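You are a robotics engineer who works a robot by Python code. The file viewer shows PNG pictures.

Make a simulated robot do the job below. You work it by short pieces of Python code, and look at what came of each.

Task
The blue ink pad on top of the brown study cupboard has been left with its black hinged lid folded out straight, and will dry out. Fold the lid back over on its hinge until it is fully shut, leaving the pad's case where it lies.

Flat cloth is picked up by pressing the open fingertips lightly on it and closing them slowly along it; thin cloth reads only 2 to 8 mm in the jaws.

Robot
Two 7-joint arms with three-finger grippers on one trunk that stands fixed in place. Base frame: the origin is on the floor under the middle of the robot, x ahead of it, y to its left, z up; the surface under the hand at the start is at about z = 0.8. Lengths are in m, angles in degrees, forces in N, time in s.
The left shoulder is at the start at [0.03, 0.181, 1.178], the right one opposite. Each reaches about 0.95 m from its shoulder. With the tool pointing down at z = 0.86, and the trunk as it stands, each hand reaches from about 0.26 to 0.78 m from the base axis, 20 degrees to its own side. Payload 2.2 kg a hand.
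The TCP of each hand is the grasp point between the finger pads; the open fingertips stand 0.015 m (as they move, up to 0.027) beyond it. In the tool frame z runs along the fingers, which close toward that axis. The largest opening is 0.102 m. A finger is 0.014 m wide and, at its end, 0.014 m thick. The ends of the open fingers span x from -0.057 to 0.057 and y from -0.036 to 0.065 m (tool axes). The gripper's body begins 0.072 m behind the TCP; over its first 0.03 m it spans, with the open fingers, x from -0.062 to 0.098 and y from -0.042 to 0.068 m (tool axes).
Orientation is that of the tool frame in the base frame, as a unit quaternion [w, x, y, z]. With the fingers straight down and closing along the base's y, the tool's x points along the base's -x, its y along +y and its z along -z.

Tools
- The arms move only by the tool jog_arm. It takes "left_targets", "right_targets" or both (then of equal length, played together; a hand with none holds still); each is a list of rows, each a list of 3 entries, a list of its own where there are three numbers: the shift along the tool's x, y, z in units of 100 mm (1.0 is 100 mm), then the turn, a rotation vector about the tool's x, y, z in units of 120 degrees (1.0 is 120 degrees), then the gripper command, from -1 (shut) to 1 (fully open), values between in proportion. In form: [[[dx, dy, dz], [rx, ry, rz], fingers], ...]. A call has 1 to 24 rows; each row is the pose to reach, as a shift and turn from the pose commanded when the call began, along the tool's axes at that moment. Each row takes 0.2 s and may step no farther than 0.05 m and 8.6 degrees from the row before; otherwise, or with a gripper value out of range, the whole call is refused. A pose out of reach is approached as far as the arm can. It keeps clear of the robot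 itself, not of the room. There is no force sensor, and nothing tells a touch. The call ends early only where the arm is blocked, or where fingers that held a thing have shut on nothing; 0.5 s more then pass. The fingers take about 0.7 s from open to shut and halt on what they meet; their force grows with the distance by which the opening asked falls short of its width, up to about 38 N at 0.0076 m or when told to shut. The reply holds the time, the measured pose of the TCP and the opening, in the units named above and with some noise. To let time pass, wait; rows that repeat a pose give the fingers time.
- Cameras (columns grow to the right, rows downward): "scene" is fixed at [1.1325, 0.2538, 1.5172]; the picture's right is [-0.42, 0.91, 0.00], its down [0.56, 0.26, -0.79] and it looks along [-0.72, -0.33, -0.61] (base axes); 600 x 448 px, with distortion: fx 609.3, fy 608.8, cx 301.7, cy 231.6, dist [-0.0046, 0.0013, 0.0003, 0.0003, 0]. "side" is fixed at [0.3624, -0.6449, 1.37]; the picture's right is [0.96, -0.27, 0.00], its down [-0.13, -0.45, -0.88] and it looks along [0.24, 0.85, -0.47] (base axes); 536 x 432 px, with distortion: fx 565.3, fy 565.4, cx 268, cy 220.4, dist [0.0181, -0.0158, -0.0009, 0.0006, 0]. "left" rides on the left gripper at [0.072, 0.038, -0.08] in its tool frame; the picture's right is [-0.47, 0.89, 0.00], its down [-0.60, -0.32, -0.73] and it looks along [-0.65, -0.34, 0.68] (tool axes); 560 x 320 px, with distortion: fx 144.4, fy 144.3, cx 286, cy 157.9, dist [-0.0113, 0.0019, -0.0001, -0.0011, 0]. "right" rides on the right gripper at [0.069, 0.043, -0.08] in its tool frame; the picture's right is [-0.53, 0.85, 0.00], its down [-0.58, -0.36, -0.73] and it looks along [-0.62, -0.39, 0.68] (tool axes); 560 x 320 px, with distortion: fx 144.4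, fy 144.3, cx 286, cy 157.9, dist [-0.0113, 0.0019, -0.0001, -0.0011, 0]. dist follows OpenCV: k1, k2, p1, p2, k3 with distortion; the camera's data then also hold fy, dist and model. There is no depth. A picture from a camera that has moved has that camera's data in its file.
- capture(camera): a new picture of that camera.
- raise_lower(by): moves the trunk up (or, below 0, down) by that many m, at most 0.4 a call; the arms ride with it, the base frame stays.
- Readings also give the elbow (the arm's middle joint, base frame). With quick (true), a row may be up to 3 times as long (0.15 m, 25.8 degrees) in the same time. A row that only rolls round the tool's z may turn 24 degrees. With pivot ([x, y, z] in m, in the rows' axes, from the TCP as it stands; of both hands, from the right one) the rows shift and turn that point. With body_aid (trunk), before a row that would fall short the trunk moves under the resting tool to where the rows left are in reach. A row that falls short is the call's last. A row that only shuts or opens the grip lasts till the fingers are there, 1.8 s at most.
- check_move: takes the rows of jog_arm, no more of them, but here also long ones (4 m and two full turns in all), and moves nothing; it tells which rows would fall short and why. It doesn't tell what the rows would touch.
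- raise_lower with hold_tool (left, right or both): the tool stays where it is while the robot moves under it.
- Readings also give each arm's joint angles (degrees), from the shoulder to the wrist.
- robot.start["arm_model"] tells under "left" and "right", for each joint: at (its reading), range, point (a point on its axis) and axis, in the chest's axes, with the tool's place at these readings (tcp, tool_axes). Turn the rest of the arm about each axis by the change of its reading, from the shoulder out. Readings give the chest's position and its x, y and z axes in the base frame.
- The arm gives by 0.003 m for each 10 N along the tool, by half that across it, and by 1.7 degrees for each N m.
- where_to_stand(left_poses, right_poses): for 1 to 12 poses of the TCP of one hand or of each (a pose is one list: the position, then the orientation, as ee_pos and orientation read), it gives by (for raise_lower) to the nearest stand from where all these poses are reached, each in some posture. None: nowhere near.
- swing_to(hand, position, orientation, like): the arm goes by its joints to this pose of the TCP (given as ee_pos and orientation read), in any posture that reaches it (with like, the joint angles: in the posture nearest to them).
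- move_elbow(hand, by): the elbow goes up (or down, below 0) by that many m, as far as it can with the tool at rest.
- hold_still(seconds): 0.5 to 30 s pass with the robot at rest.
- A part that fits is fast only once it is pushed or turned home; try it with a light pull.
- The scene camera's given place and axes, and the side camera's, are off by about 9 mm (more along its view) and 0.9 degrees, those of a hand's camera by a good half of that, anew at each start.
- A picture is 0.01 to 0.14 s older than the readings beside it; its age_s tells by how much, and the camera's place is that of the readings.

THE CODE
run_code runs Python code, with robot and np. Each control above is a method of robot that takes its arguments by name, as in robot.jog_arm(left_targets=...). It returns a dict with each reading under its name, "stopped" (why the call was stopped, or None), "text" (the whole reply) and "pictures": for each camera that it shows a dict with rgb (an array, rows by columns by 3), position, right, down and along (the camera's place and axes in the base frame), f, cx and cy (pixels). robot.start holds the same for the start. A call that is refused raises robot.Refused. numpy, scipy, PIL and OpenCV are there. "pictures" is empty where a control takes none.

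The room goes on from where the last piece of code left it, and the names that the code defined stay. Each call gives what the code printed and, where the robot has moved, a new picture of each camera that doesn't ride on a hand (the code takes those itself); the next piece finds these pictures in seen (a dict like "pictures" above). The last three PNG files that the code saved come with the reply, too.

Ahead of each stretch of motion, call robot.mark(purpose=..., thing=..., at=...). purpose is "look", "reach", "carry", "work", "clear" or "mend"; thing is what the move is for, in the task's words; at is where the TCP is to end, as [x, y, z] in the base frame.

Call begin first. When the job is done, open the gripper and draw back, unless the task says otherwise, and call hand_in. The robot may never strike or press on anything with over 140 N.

Request:
begin()

```text
The code runs in /workdir/runs/start0.
t: 0.0
left_ee_pos: [0.633, 0.2909, 1.0795]
left_orientation: [-0.001, 0.0, 1.0, 0.0]
left_width: 0.1002
left_joint angles: [5.4, 39.3, 0.6, 73.2, -21.9, 66.3, 3.3]
left_elbow: [0.2969, 0.2952, 1.4165]
right_ee_pos: [0.6294, -0.3352, 1.0901]
right_orientation: [-0.001, -0.001, 1.0, 0.0]
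right_width: 0.0996
right_joint angles: [9.1, 40.1, -3.0, 72.7, -21.3, 68.1, -1.5]
right_elbow: [0.29, -0.3142, 1.4172]
trunk travel left (down, up): [-0.262, 0.278]
chest position: [0.0052, -0.0008, 1.1764]
chest axes: [[1.0, -0.0002, -0.0039], [0.0002, 1.0, 0.0001], [0.0039, -0.0001, 1.0]]
at 0 s; pictures: scene, side
```

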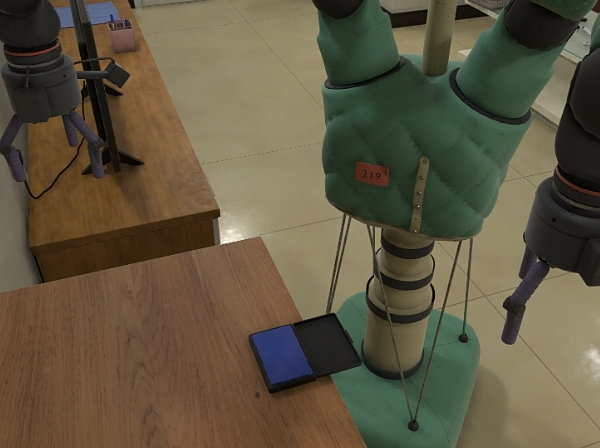

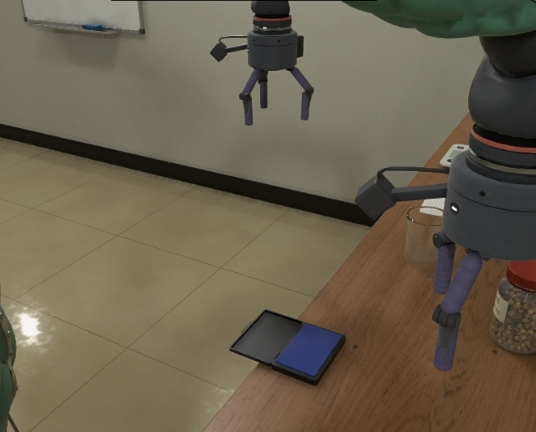

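```python
from PIL import Image
import cv2
print(robot.start.keys())
print(robot.start['arm_model'])
P={}
for c in ['scene','side','left','right']:
    r=robot.capture(camera=c)
    P[c]=r['pictures'][c]
    print(c,{k:v for k,v in P[c].items() if k!='rgb'})
    Image.fromarray(P[c]['rgb']).save(f'{c}0.png')
def crop(img,x0,y0,x1,y1,s,name):
    Image.fromarray(img[y0:y1,x0:x1]).resize(((x1-x0)*s,(y1-y0)*s),Image.BICUBIC).save(name)
crop(P['scene']['rgb'],230,295,380,410,8,'a.png')
crop(P['side']['rgb'],215,295,365,400,8,'b.png')
Image.fromarray(np.vstack([P['left']['rgb'],P['right']['rgb']])).resize((1120,1280),Image.BICUBIC).save('c.png')
```

```text
dict_keys(['stopped', 'text', 't', 'left_ee_pos', 'left_orientation', 'left_width', 'left_joint angles', 'left_elbow', 'right_ee_pos', 'right_orientation', 'right_width', 'right_joint angles', 'right_elbow', 'trunk travel left (down, up)', 'chest position', 'chest axes', 'pictures', 'arm_model'])
{'left': {'at': [5.41, 39.35, 0.58, 73.2, -21.86, 66.34, 3.31], 'range': [[-129.0, 129.0], [-84.0, 118.0], [-26.0, 95.0], [2.0, 147.0], [-164.0, 164.0], [-115.0, 115.0], [-172.0, 172.0]], 'point': [[0.026, 0.1239, -0.1559], [0.0254, 0.1814, 0.0014], [0.143, 0.2416, 0.134], [0.2912, 0.2957, 0.2417], [0.4074, 0.3031, 0.2304], [0.6229, 0.2906, 0.1376], [0.6234, 0.2906, 0.0676]], 'axis': [[-0.0037, 0.343, 0.9393], [-0.093, 0.9351, -0.3419], [-0.093, 0.9351, -0.3419], [-0.093, 0.9351, -0.3419], [-0.9171, 0.0532, 0.3951], [0.058, 0.9983, 0.0002], [-0.0068, 0.0002, 1.0]], 'slides': [False, False, False, False, False, False, False], 'tcp': [0.6245, 0.2906, -0.0909], 'tool_axes': [[-1.0, 0.0003, -0.0068], [0.0003, 1.0, -0.0002], [0.0068, -0.0002, -1.0]]}, 'right': {'at': [9.11, 40.13, -3.02, 72.71, -21.35, 68.14, -1.45], 'range': [[-129.0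, 129.0], [-84.0, 118.0], [-26.0, 95.0], [2.0, 147.0], [-164.0, 164.0], [-115.0, 115.0], [-172.0, 172.0]], 'point': [[0.026, -0.1237, -0.1559], [0.0254, -0.1811, 0.0015], [0.144, -0.2481, 0.1298], [0.285, -0.3127, 0.2413], [0.4005, -0.3295, 0.2338], [0.6192, -0.3351, 0.1478], [0.6197, -0.3351, 0.0778]], 'axis': [[0.0037, 0.3428, -0.9394], [0.157, 0.9276, 0.3391], [0.157, 0.9276, 0.3391], [0.157, 0.9276, 0.3391], [0.9304, -0.0237, -0.3659], [0.0256, 0.9997, 0.0003], [0.0069, 0.0001, -1.0]], 'slides': [False, False, False, False, False, False, False], 'tcp': [0.6208, -0.3351, -0.0807], 'tool_axes': [[-1.0, 0.0002, -0.0069], [0.0002, 1.0, 0.0001], [0.0069, 0.0001, -1.0]]}}
scene {'position': array([1.1325, 0.2538, 1.5172]), 'right': array([-0.4212,  0.907 ,  0.    ]), 'down': array([ 0.5552,  0.2578, -0.7907]), 'along': array([-0.7172, -0.3331, -0.6121]), 'f': 609.3, 'cx': 301.7, 'cy': 231.6, 'fy': 608.8, 'dist': array([-0.0046,  0.0013,  0.0003,  0.0003,  0.    ]), 'model': 'radial', 'age_s': 0.082}
side {'position': array([ 0.3624, -0.6449,  1.37  ]), 'right': array([ 0.963 , -0.2695,  0.    ]), 'down': array([-0.1265, -0.452 , -0.883 ]), 'along': array([ 0.238 ,  0.8503, -0.4693]), 'f': 565.3, 'cx': 268.0, 'cy': 220.4, 'fy': 565.4, 'dist': array([ 0.0181, -0.0158, -0.0009,  0.0006,  0.    ]), 'model': 'radial', 'age_s': 0.126}
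left {'position': array([0.5605, 0.3285, 1.1592]), 'right': array([4.661e-01, 8.847e-01, 5.000e-04]), 'down': array([ 0.6036, -0.3183,  0.731 ]), 'along': array([ 0.647 , -0.3404, -0.6823]), 'f': 144.4, 'cx': 286.0, 'cy': 157.9, 'fy': 144.3, 'dist': array([-0.0113,  0.0019, -0.0001, -0.0011,  0.    ]), 'model': 'radial', 'age_s': 0.025}
right {'position': array([ 0.5608, -0.2918,  1.1706]), 'right': array([ 0.5339,  0.8456, -0.0013]), 'down': array([ 0.5779, -0.3637,  0.7306]), 'along': array([ 0.6174, -0.3908, -0.6828]), 'f': 144.4, 'cx': 286.0, 'cy': 157.9, 'fy': 144.3, 'dist': array([-0.0113,  0.0019, -0.0001, -0.0011,  0.    ]), 'model': 'radial', 'age_s': 0.034}
at 0 s; pictures: a.png, b.png, c.png
```

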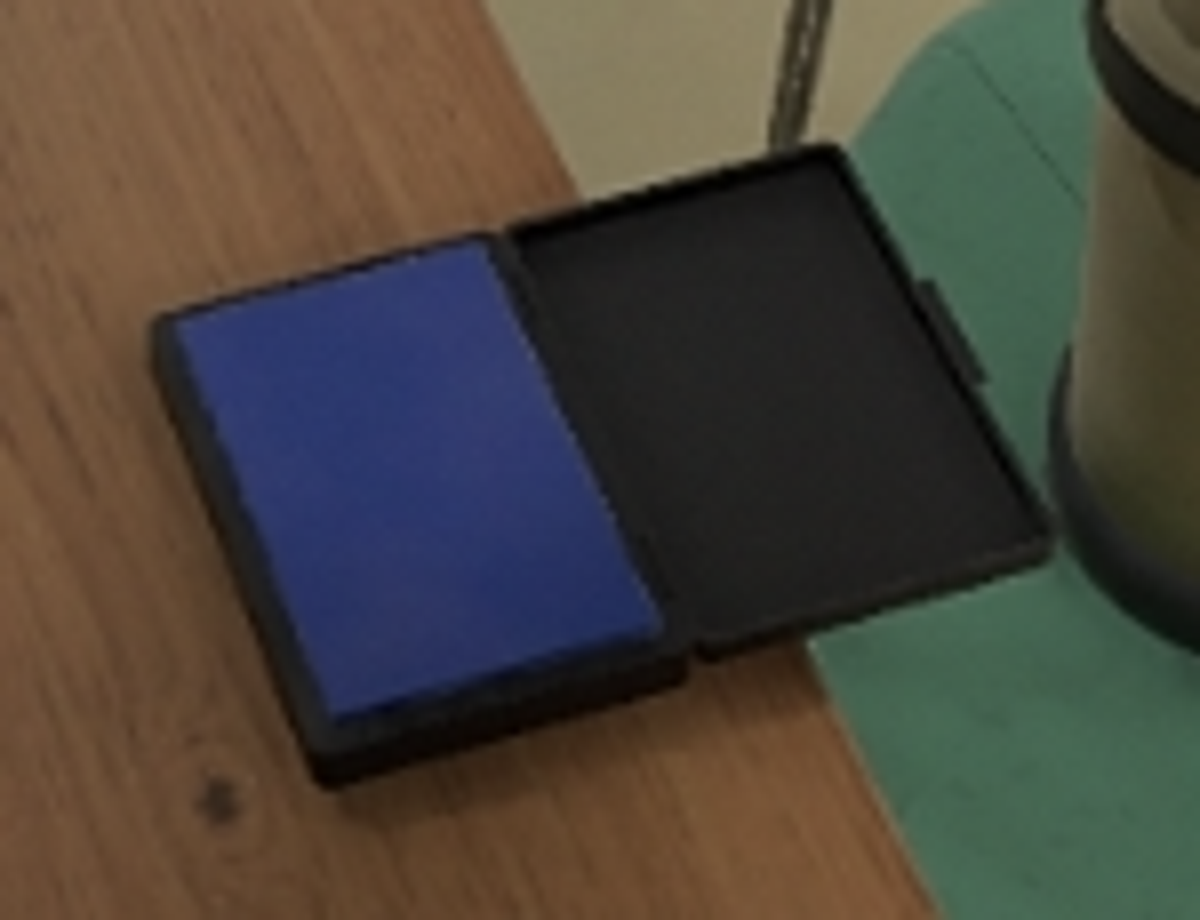

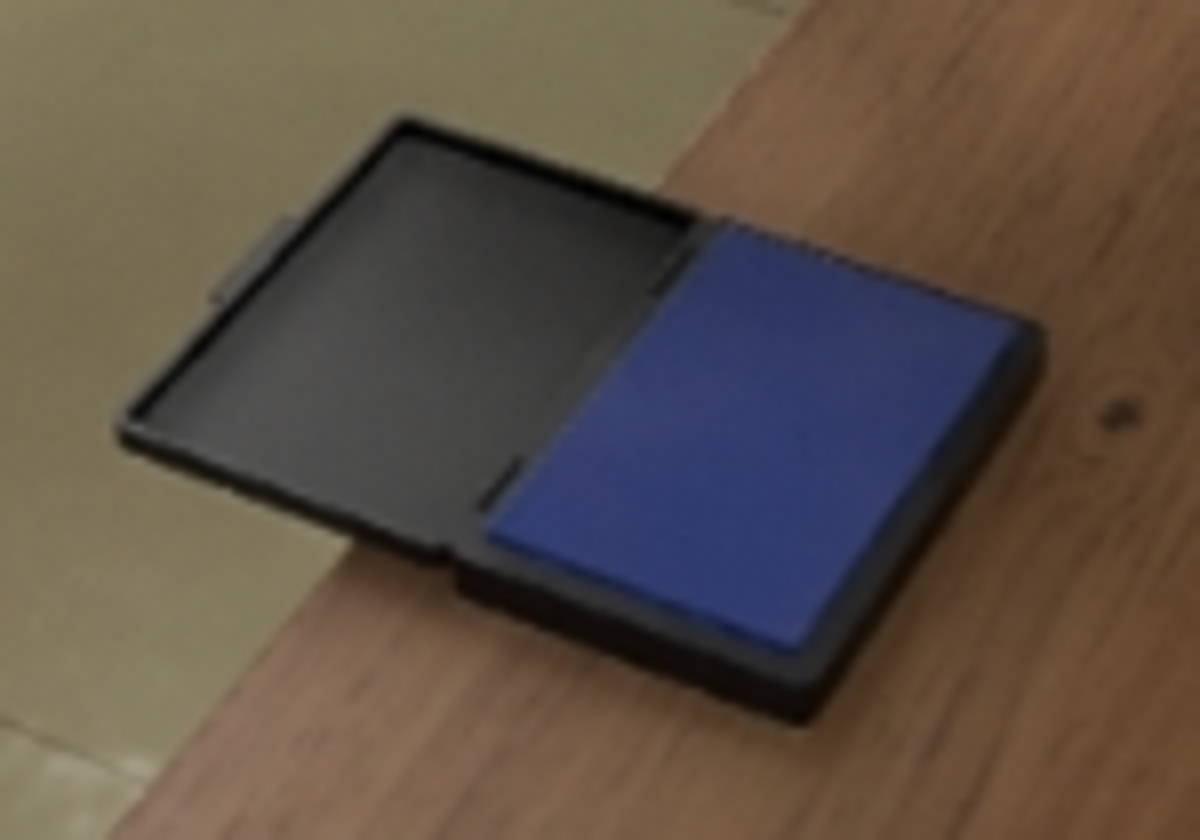

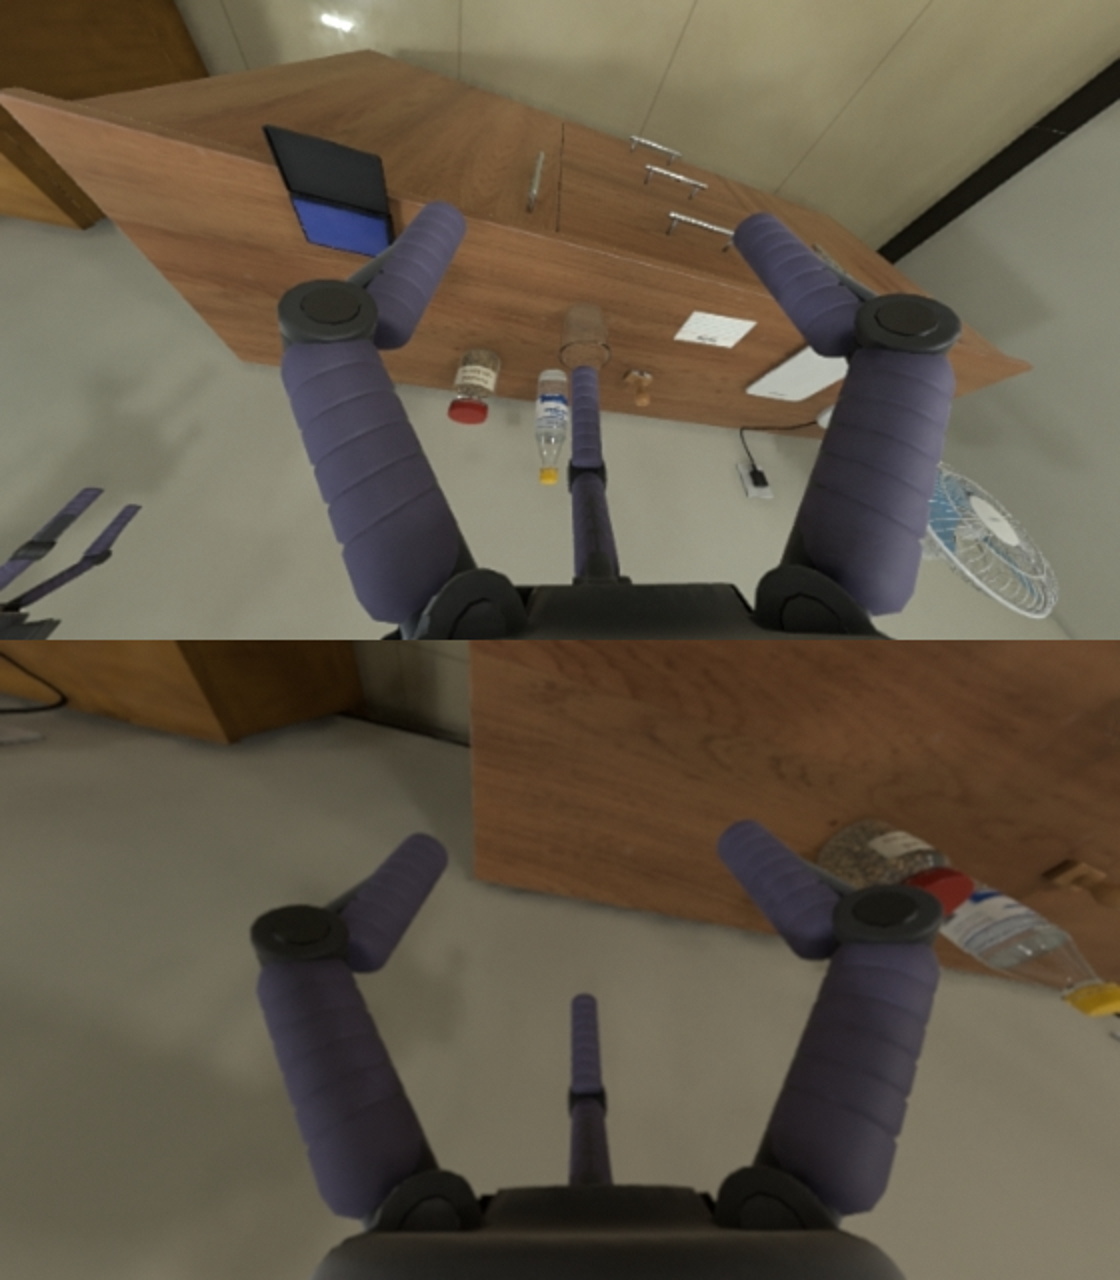

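```python
from scipy.spatial.transform import Rotation as R
np.set_printoptions(precision=4,suppress=True)
def ray(p,uv):
    K=np.array([[p['f'],0,p['cx']],[0,p.get('fy',p['f']),p['cy']],[0,0,1]])
    n=cv2.undistortPoints(np.array([[uv]],float),K,np.array(p['dist']))[0,0]
    d=n[0]*np.array(p['right'])+n[1]*np.array(p['down'])+np.array(p['along'])
    return np.array(p['position']),d/np.linalg.norm(d)
def tri(rs):
    A=np.zeros((3,3));b=np.zeros(3)
    for o,d in rs:
        M=np.eye(3)-np.outer(d,d);A+=M;b+=M@o
    x=np.linalg.solve(A,b)
    return x,[np.linalg.norm(np.cross(x-o,d)) for o,d in rs]
def proj(p,X):
    X=np.atleast_2d(X)-p['position']
    C=np.stack([X@p['right'],X@p['down'],X@p['along']],1)
    K=np.array([[p['f'],0,p['cx']],[0,p.get('fy',p['f']),p['cy']],[0,0,1]])
    return cv2.projectPoints(C,np.zeros(3),np.zeros(3),K,np.array(p['dist']))[0][:,0]
def onz(p,uv,z):
    o,d=ray(p,uv);return o+d*(z-o[2])/d[2]
sa=lambda x,y:(230+x/8-.5,295+y/8-.5)
sb=lambda x,y:(215+x/8-.5,295+y/8-.5)
pts={'blue -y far':((176,322),(797,645)),'blue -y hinge':((478,242),(487,533)),'blue +y hinge':((662,628),(730,226)),'blue +y far':((335,715),(1018,322)),
'lid -y':((838,143),(117,422)),'lid +y':((1055,530),(402,113)),'knot':((217,800),(1120,413)),'case -y far top':((152,318),(808,688)),'case +y far top':((318,755),(1045,325)),'tab -y':((932,280),(211,297)),'tab +y':((988,378),(285,217)),'hinge -y':((505,232),(450,545)),'hinge +y':((692,645),(708,212))}
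T={}
for k,(a,b) in pts.items():
    x,e=tri([ray(P['scene'],sa(*a)),ray(P['side'],sb(*b))]);T[k]=x;print(k,x,np.round(e,4))
z=T['knot'][2]
for a in [(485,0),(580,200),(808,645),(945,918)]: print('edge scene',onz(P['scene'],sa(*a),z))
for a in [(812,0),(660,190),(350,542),(108,838)]: print('edge side',onz(P['side'],sb(*a),z))
print(onz(P['scene'],(261,237),z))
crop(P['left']['rgb'],115,50,225,140,10,'a.png')
crop(P['side']['rgb'],200,0,330,135,8,'b.png')
crop(P['side']['rgb'],340,100,536,390,4,'c.png')
```

```text
blue -y far [ 0.5809 -0.0908  0.814 ] [0.0031 0.0031]
blue -y hinge [ 0.5373 -0.0476  0.813 ] [0.0037 0.0037]
blue +y hinge [0.6082 0.0241 0.8121] [0.0034 0.0034]
blue +y far [ 0.651  -0.0203  0.8134] [0.003 0.003]
lid -y [0.4801 0.0048 0.8093] [0.0046 0.0046]
lid +y [0.5562 0.0801 0.8103] [0.0042 0.0042]
knot [ 0.6667 -0.0358  0.8   ] [0.0024 0.0024]
case -y far top [ 0.5801 -0.0974  0.8108] [0.0037 0.0037]
case +y far top [ 0.6575 -0.0199  0.8105] [0.0023 0.0023]
tab -y [0.5058 0.0358 0.8085] [0.0041 0.0041]
tab +y [0.5254 0.0551 0.8091] [0.0041 0.0041]
hinge -y [ 0.5306 -0.0453  0.8101] [0.0041 0.0041]
hinge +y [0.6069 0.0305 0.8102] [0.0023 0.0023]
edge scene [ 0.4587 -0.0808  0.8   ]
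edge scene [ 0.5032 -0.038   0.8   ]
edge scene [0.588  0.0477 0.8   ]
edge scene [0.6331 0.0925 0.8   ]
edge side [0.6578 0.1036 0.8   ]
edge side [0.6056 0.0499 0.8   ]
edge side [ 0.5189 -0.0329  0.8   ]
edge side [ 0.4613 -0.0916  0.8   ]
[ 0.34   -0.1996  0.8   ]
at 0 s; pictures: a.png, b.png, c.png
```

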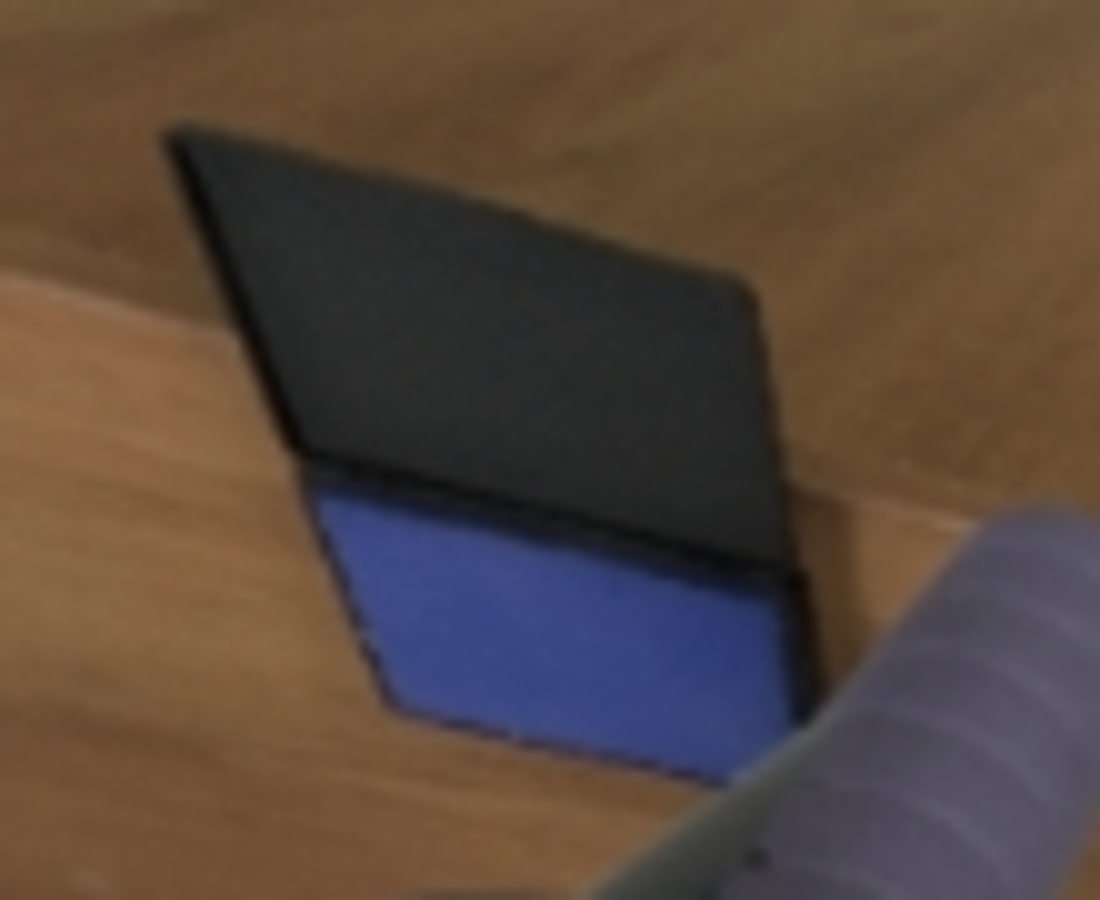

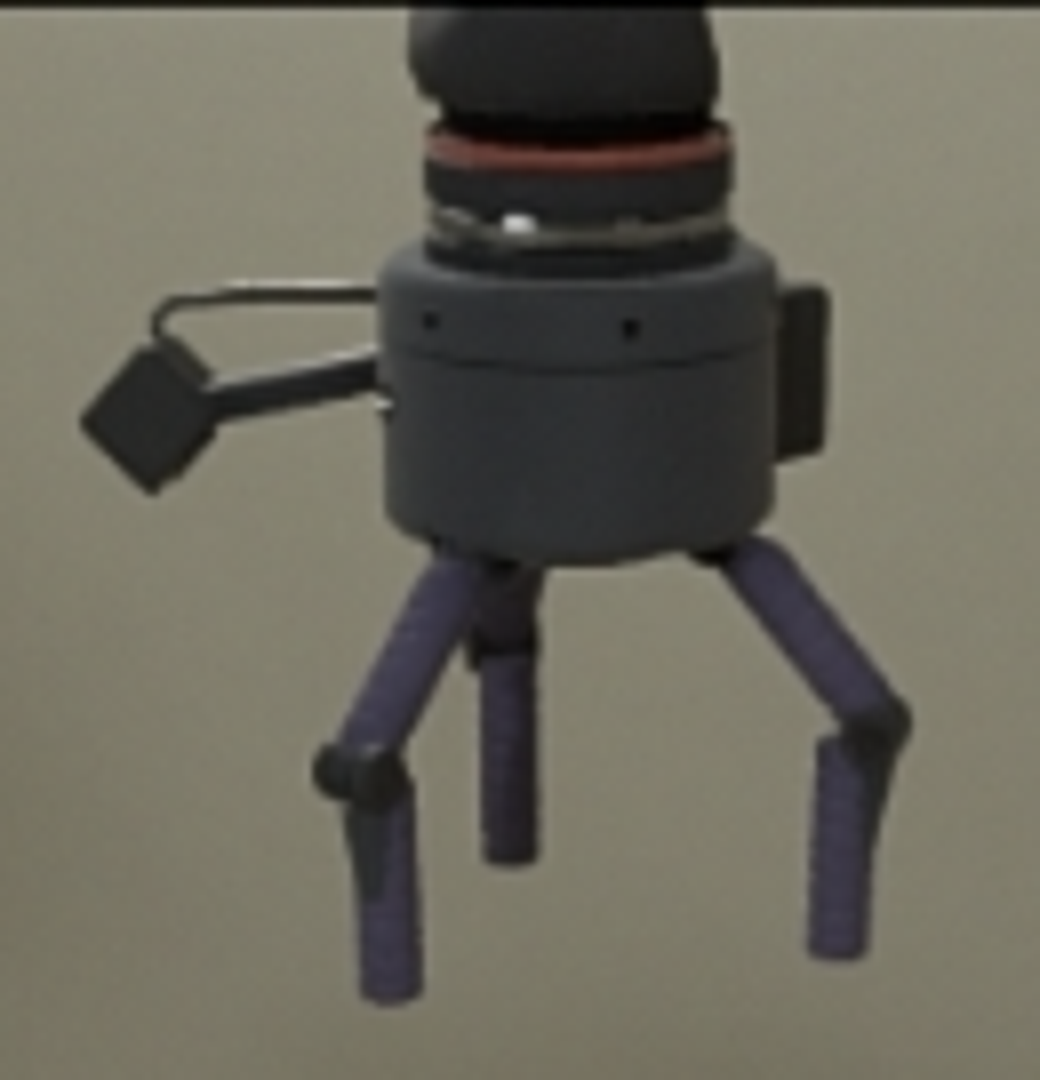

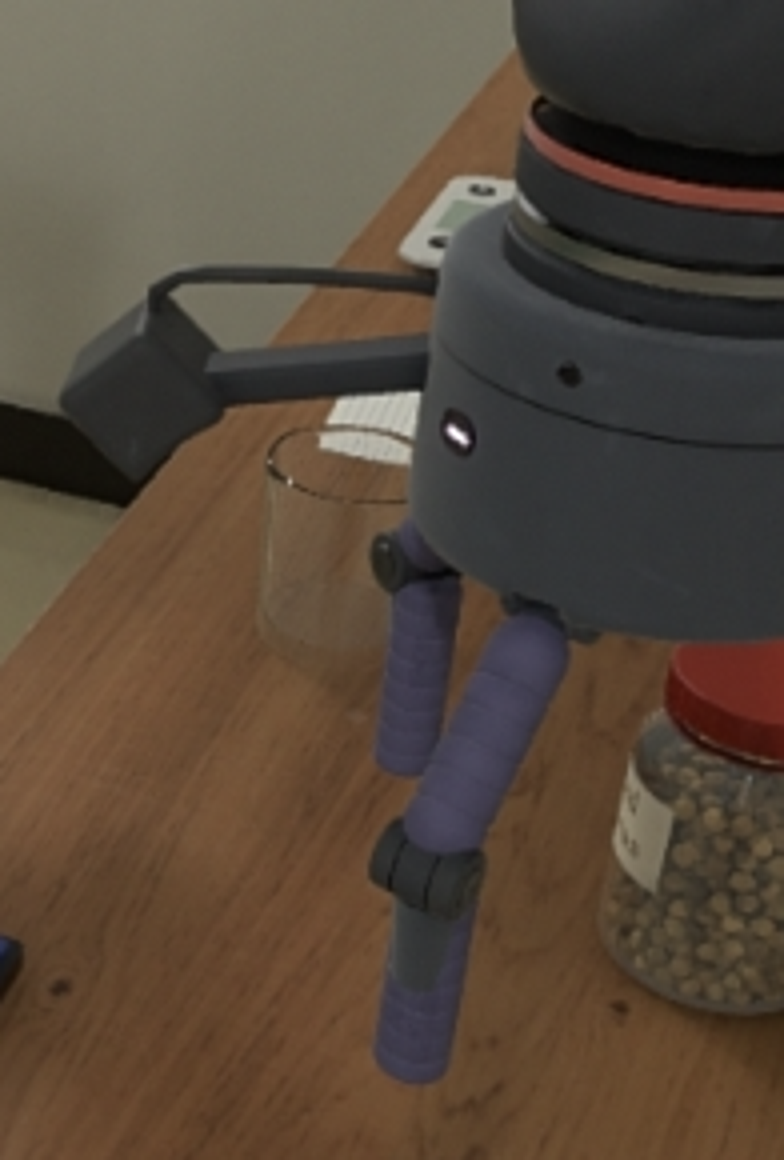

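```python
from scipy.spatial.transform import Slerp
from scipy.optimize import least_squares
H=np.array([0.5688,-0.0074,0.810]); ang=np.radians(44.9)
a=np.array([np.cos(ang),np.sin(ang),0]); u=np.array([-np.sin(ang),np.cos(ang),0]); Z=np.array([0,0,1.])
def q2R(q): return R.from_quat([q[1],q[2],q[3],q[0]])
def R2q(r): q=r.as_quat(); return [q[3],q[0],q[1],q[2]]
def ori(phi,up):
    f=np.radians(phi); z=-np.cos(f)*u-np.sin(f)*Z; w=-np.sin(f)*u+np.cos(f)*Z
    return R.from_matrix(np.stack([w,np.cross(z,w),z],1))*R.from_euler('z',-up,degrees=True)
def rows(p0,R0,poses):
    return [[(R0.inv().apply(p-p0)*10).tolist(),((R0.inv()*r).as_rotvec(degrees=True)/120).tolist(),float(g)] for p,r,g in poses]
p0=np.array(robot.start['left_ee_pos']);R0=q2R(robot.start['left_orientation'])
AM=robot.start['arm_model']['left']; CP=np.array(robot.start['chest position']); CA=np.array(robot.start['chest axes']).T
def fk(q):
    Rm=np.eye(3);t=np.zeros(3);pts=[]
    for i in range(7):
        p=np.array(AM['point'][i]);pts.append(Rm@p+t)
        r=R.from_rotvec(np.array(AM['axis'][i])*np.radians(q[i]-AM['at'][i])).as_matrix()
        t=t+Rm@(p-r@p);Rm=Rm@r
    return CP+CA@(Rm@np.array(AM['tcp'])+t),R.from_matrix(CA@Rm@np.array(AM['tool_axes']).T),[CP+CA@x for x in pts]
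def ik(p,r,q0):
    lo,hi=np.array(AM['range']).T
    def f(q):
        x,rr,_=fk(q);return np.r_[(x-p)*1000,(rr*r.inv()).as_rotvec(degrees=True)*3,(q-q0)*0.02]
    s=least_squares(f,q0,bounds=(lo,hi));return s.x,np.abs(s.fun[:6]).max()
for phi in (25,35):
  for up in (210,150,270,90):
    R1=ori(phi,up); p1=H+u*0.13+Z*(-0.005)
    sl=Slerp([0,1],R.concatenate([R0,R1]))
    poses=[(p0+(p1-p0)*t,sl(t),-1) for t in np.linspace(0,1,17)[1:]]
    q=np.array(AM['at']);m=999
    for p,r,g in poses: q,e=ik(p,r,q);m=min(m,abs(q[5]))
    print(phi,up,np.round(q),round(e,2),m,np.degrees((R0.inv()*R1).magnitude()))
    print(robot.check_move(left_targets=rows(p0,R0,poses))['text'][:400])
```

```text
25 210 [  25.   14.   95.   56.  108.   46. -151.] 0.0 12.45632410262955 66.63214263145393
every row is in reach
25 150 [ 25.  31.  66.  80. -63. -50. -45.] 0.0 2.428828477951612 96.15479226366749
every row is in reach
25 270 [ 25.  22.  80.  69. 113.  48. -98.] 0.0 21.437497745999416 77.61281602303696
every row is in reach
25 90 [  -1.    2.   95.   67. -164.   20.   32.] 77.39 5.824724803236436 142.48358630386608
left hand would fall short: row 10, 11, 12, 13, 14, 15, 16 (row 10: joint 3, 5 at its end (1 is at the shoulder); short by 0.023 m and 8.0 degrees; another posture of the arm reaches the last pose; with body_aid the robot looks for a place from which the rows are in reach)
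35 210 [  20.    8.   95.   60.  110.   34. -147.] 0.0 10.50794673434244 56.967011946831974
every row is in reach
35 150 [ 20.  23.  69.  81. -58. -39. -43.] 0.0 1.8727919940653122 90.69850562599831
every row is in reach
35 270 [ 20.   8.  95.  60. 110.  34. -88.] 0.0 17.380813563300944 69.90839103175617
every row is in reach
35 90 [   2.    1.   95.   63. -164.    8.   26.] 61.45 2.0206204981929488 140.4530679907453
left hand would fall short: row 11, 12, 13, 14, 15, 16 (row 11: joint 3, 5 at its end (1 is at the shoulder); short by 0.024 m and 9.0 degrees; another posture of the arm reaches the last pose; with body_aid the robot looks for a place from which the rows are in reach)
at 0 s; pictures: scene, side
```

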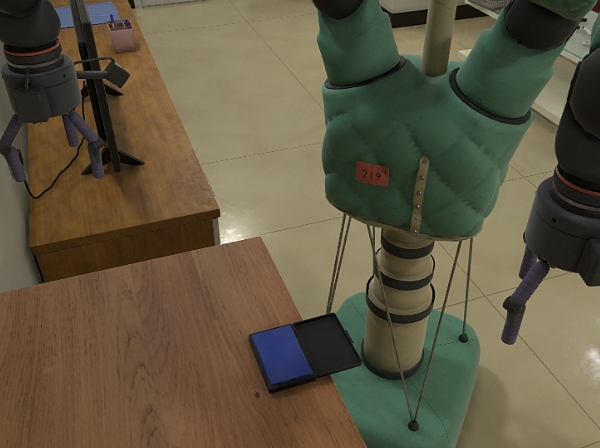

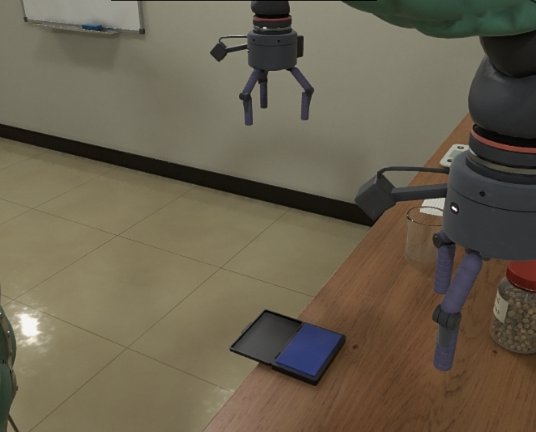

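```python
UP=270
R1=ori(25,UP); p1=H+u*0.132+Z*(-0.003)
sl=Slerp([0,1],R.concatenate([R0,R1]))
sm=lambda t:t*t*(3-2*t)
poses=[(p0+(p1-p0)*sm(t),sl(sm(t)),-1) for t in np.linspace(0,1,17)[1:]]
# look ahead at the fold
fold=[]
for th in np.linspace(-20,170,8):
    ph=np.interp(th,[25,170],[25,60]); r=ori(ph,UP)
    fold.append((H+0.06*(np.cos(np.radians(th))*u+np.sin(np.radians(th))*Z)-r.apply([0,0,.025]),r,-1))
c=robot.check_move(left_targets=rows(p0,R0,poses+fold))['text'];print(c)
q=np.array(AM['at'])
for p,r,g in poses+fold: q,e=ik(p,r,q);print(np.round(q))
if 'every row is in reach' in c:
    robot.mark(purpose='reach',thing="the ink pad's black hinged lid",at=p1.tolist())
    res=robot.jog_arm(left_targets=rows(p0,R0,poses));print(res['text'])
    cur=(p1,R1)
    P1={c:robot.capture(camera=c)['pictures'][c] for c in ['scene','side','left']}
    S1=res
    crop(P1['scene']['rgb'],230,270,450,430,6,'a.png')
    crop(P1['side']['rgb'],135,250,365,400,6,'b.png')
    crop(P1['left']['rgb'],0,0,560,320,3,'c.png')
```

```text
every row is in reach
[  6.  40.   1.  73. -21.  66.   3.]
[  6.  39.   2.  75. -19.  63.   4.]
[  7.  37.   3.  79. -17.  58.   5.]
[  8.  35.   5.  83. -13.  52.   5.]
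[ 9. 32.  8. 88. -7. 45.  3.]
[11. 31. 10. 93.  1. 36. -1.]
[ 13.  29.  14.  97.  13.  29. -10.]
[ 15.  26.  22.  98.  34.  23. -27.]
[ 17.  20.  38.  92.  58.  22. -49.]
[ 19.  15.  54.  86.  77.  25. -66.]
[ 21.  13.  65.  80.  90.  30. -78.]
[ 22.  13.  73.  76. 100.  35. -86.]
[ 24.  15.  78.  73. 106.  40. -92.]
[ 25.  18.  81.  70. 109.  44. -95.]
[ 25.  20.  82.  68. 111.  47. -97.]
[ 26.  21.  83.  68. 112.  48. -97.]
[ 18.  27.  81.  61. 118.  46. -96.]
[ 17.  21.  81.  66. 119.  45. -95.]
[ 13.  15.  80.  70. 121.  41. -93.]
[  7.  12.  77.  72. 124.  31. -88.]
[  0.  15.  72.  71. 125.  21. -83.]
[ -5.  22.  63.  71. 123.  11. -77.]
[ -8.  35.  48.  74. 121.   4. -72.]
[-10.  50.  26.  82. 126.  -2. -75.]
t: 4.6
left_ee_pos: [0.4755, 0.0856, 0.8082]
left_orientation: [0.204, -0.324, 0.779, -0.497]
left_width: 0.0001
left_joint angles: [25.5, 20.2, 81.8, 69.6, 112.6, 48.4, -98.0]
left_elbow: [0.2468, 0.312, 1.2355]
right_ee_pos: [0.6294, -0.3351, 1.0904]
right_orientation: [-0.001, -0.001, 1.0, 0.0]
right_width: 0.0996
right_joint angles: [9.1, 40.3, -3.1, 72.4, -21.3, 68.4, -1.5]
right_elbow: [0.2916, -0.3143, 1.4144]
left joints allow a turn about the tool's z of: [80.0, -290.0]
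trunk travel left (down, up): [-0.262, 0.278]
chest position: [0.0039, 0.0001, 1.1769]
chest axes: [[1.0, 0.0, -0.0033], [0.0, 1.0, 0.0003], [0.0033, -0.0003, 1.0]]
at 5 s; pictures: scene, side, a.png, b.png, c.png
```

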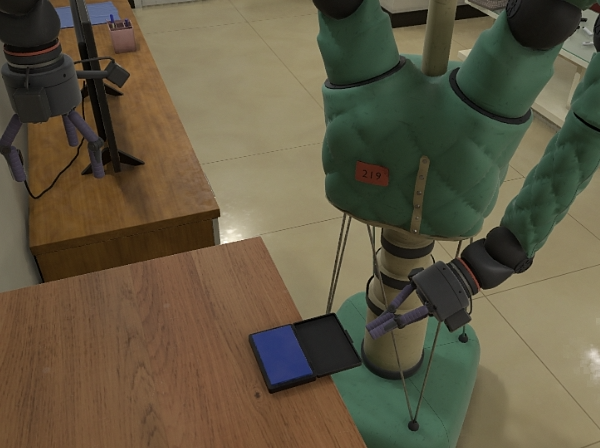

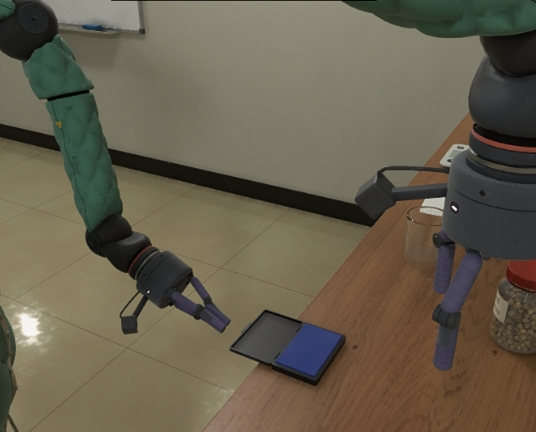

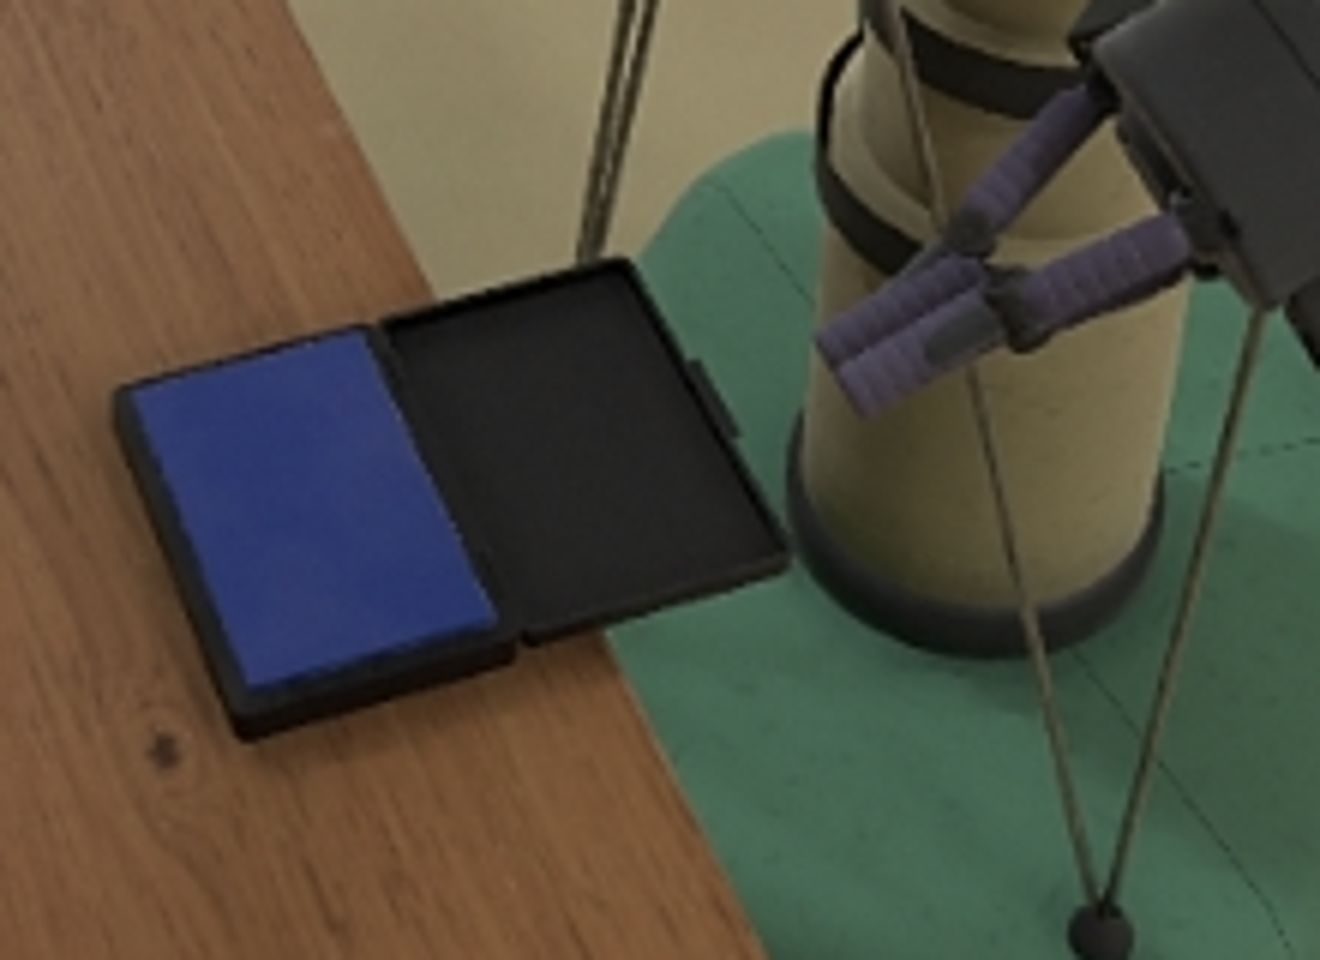

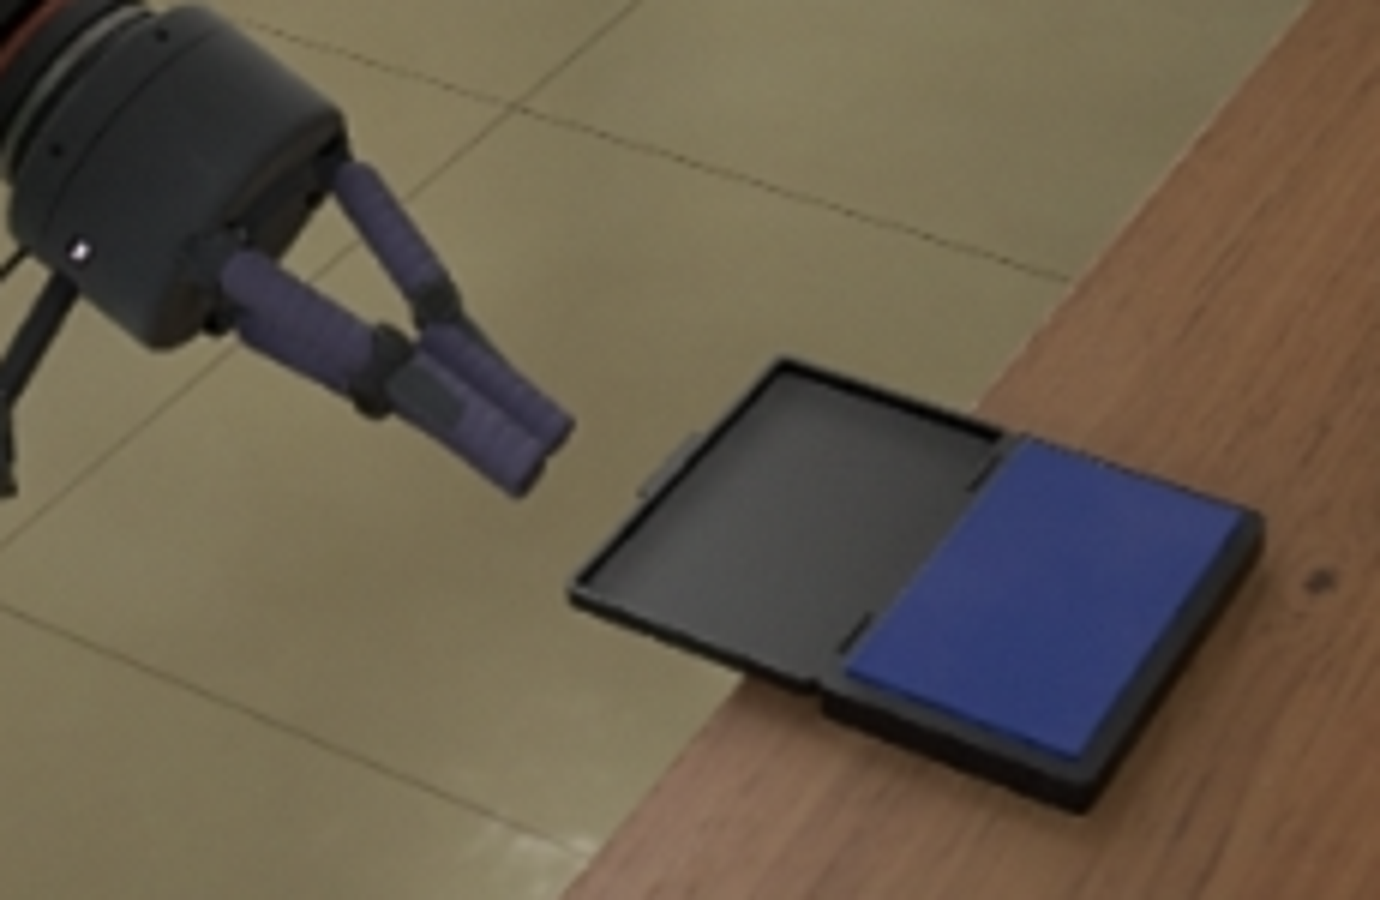

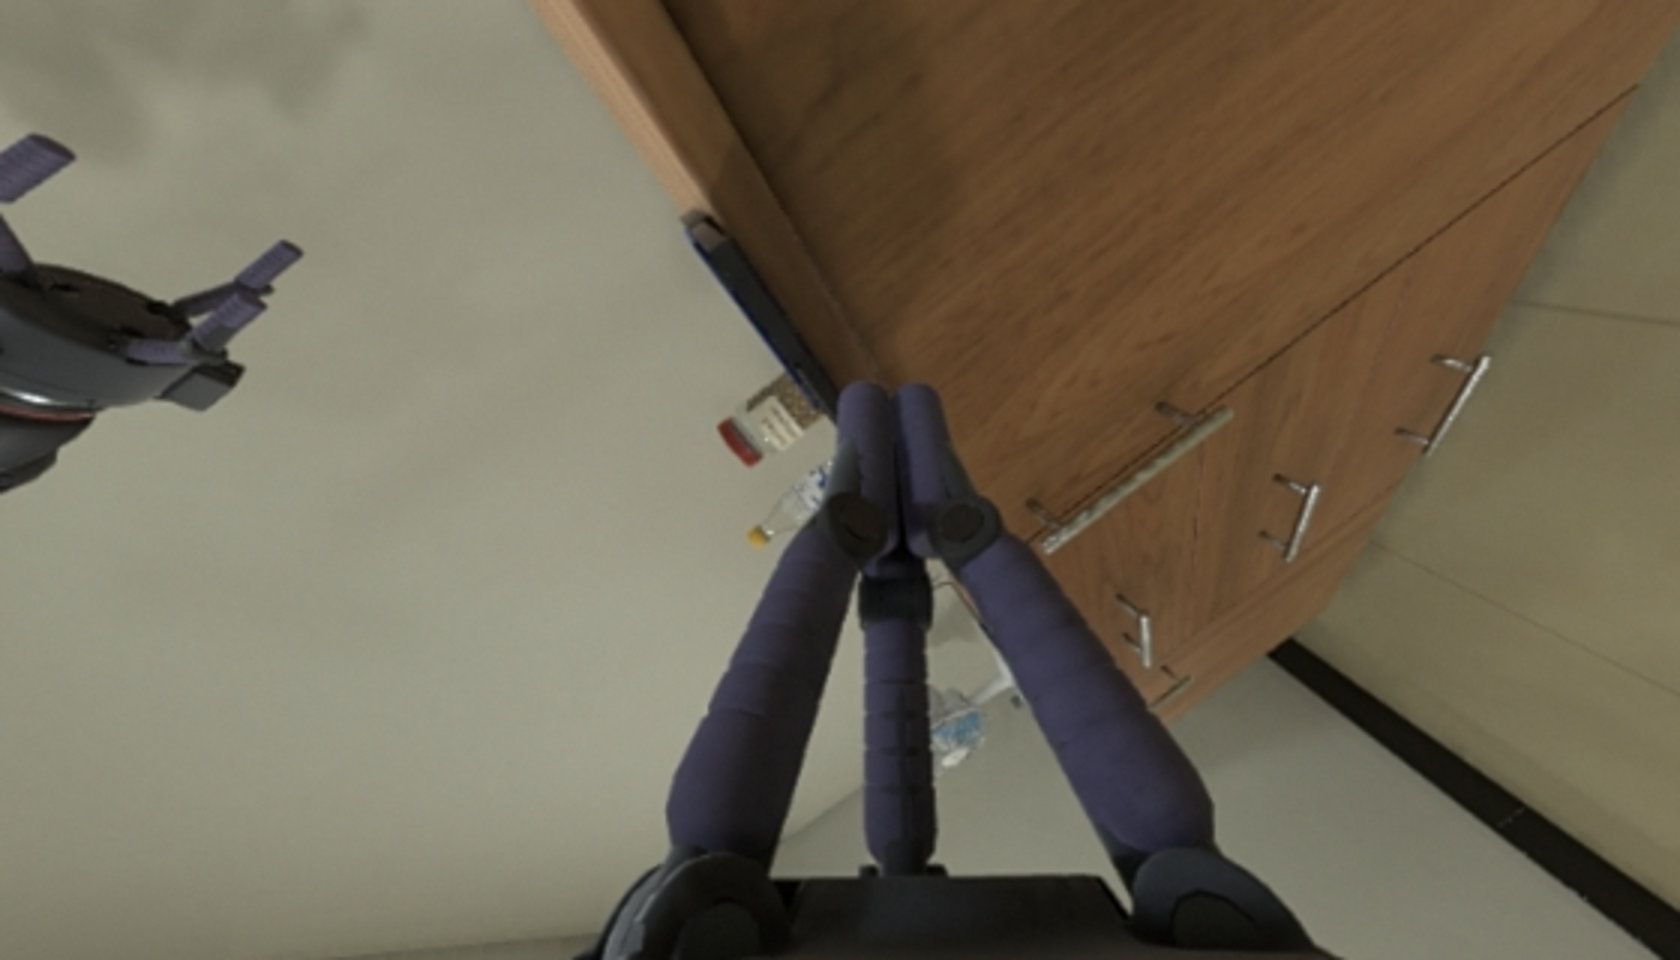

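```python
sa1=lambda x,y:(230+x/6-.5,270+y/6-.5)
sb1=lambda x,y:(135+x/6-.5,250+y/6-.5)
pm=np.array(S1['left_ee_pos']);Rm=q2R(S1['left_orientation'])
loc=lambda x:np.array([(x-H)@a,(x-H)@u,x[2]])
for k,(A,B) in {'tip -a':((826,347),(530,476)),'tip +a':((850,395),(561,434)),'kn -a':((970,230),(380,372)),'kn +a':((1020,310),(435,305))}.items():
    x,e=tri([ray(P1['scene'],sa1(*A)),ray(P1['side'],sb1(*B))]);print(k,loc(x),Rm.inv().apply(x-pm),np.round(e,4))
print('cam',loc(P1['left']['position']))
def model(th=0):
    L=[]
    def box(o,e1,e2,e3):
        for x,y,z in [(e1,e2,e3),(e2,e3,e1),(e3,e1,e2)]:
            for i in (0,1):
                for j in (0,1): L.append((o+i*y+j*z,o+i*y+j*z+x))
    box(H-a*.054,a*.108,-u*.071,-Z*.0105)
    t=np.radians(th);d=np.cos(t)*u+np.sin(t)*Z;n=np.sin(t)*u-np.cos(t)*Z
    box(H-a*.054,a*.108,d*.071,n*.005)
    L.append((H+u*.018-Z*.0105-a*.15,H+u*.018-Z*.0105+a*.15))
    return L
def fingers(pm,Rm,zt=0.02,r=0.008):
    L=[]
    for an in (90,210,330):
        c=np.array([r*np.cos(np.radians(an)),r*np.sin(np.radians(an)),zt])
        ps=[pm+Rm.apply(c+0.007*np.array([np.cos(t),np.sin(t),0])) for t in np.linspace(0,2*np.pi,13)]
        L+=list(zip(ps[:-1],ps[1:]))
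    return L
def over(p,L,x0,y0,x1,y1,s,name,gam=1.0):
    im=np.array(Image.fromarray(p['rgb'][y0:y1,x0:x1]).resize(((x1-x0)*s,(y1-y0)*s),Image.BICUBIC))
    im=(255*(im/255.)**gam).astype(np.uint8)
    for A,B in L:
        q=(proj(p,np.array([A,B]))+.5-[x0,y0])*s
        cv2.line(im,tuple(int(v) for v in q[0]),tuple(int(v) for v in q[1]),(0,255,0),1,cv2.LINE_AA)
    Image.fromarray(im).save(name)
L=model()+fingers(pm,Rm)
over(P1['scene'],L,235,290,415,405,8,'a.png',.7)
over(P1['side'],L,185,285,355,395,8,'b.png',.7)
over(P1['left'],L,200,45,330,165,9,'c.png',.6)
```

```text
tip -a [-0.0132  0.1107  0.8002] [ 0.0127 -0.0016  0.0224] [0.0054 0.0054]
tip +a [0.0043 0.1108 0.8009] [-0.0047 -0.0023  0.022 ] [0.0038 0.0038]
kn -a [-0.0192  0.1537  0.8228] [ 0.0187 -0.0038 -0.026 ] [0.0059 0.0059]
kn +a [0.0108 0.1548 0.8234] [-0.0113 -0.0041 -0.0273] [0.0037 0.0037]
cam [-0.073   0.2214  0.8074]
at 5 s; pictures: a.png, b.png, c.png
```

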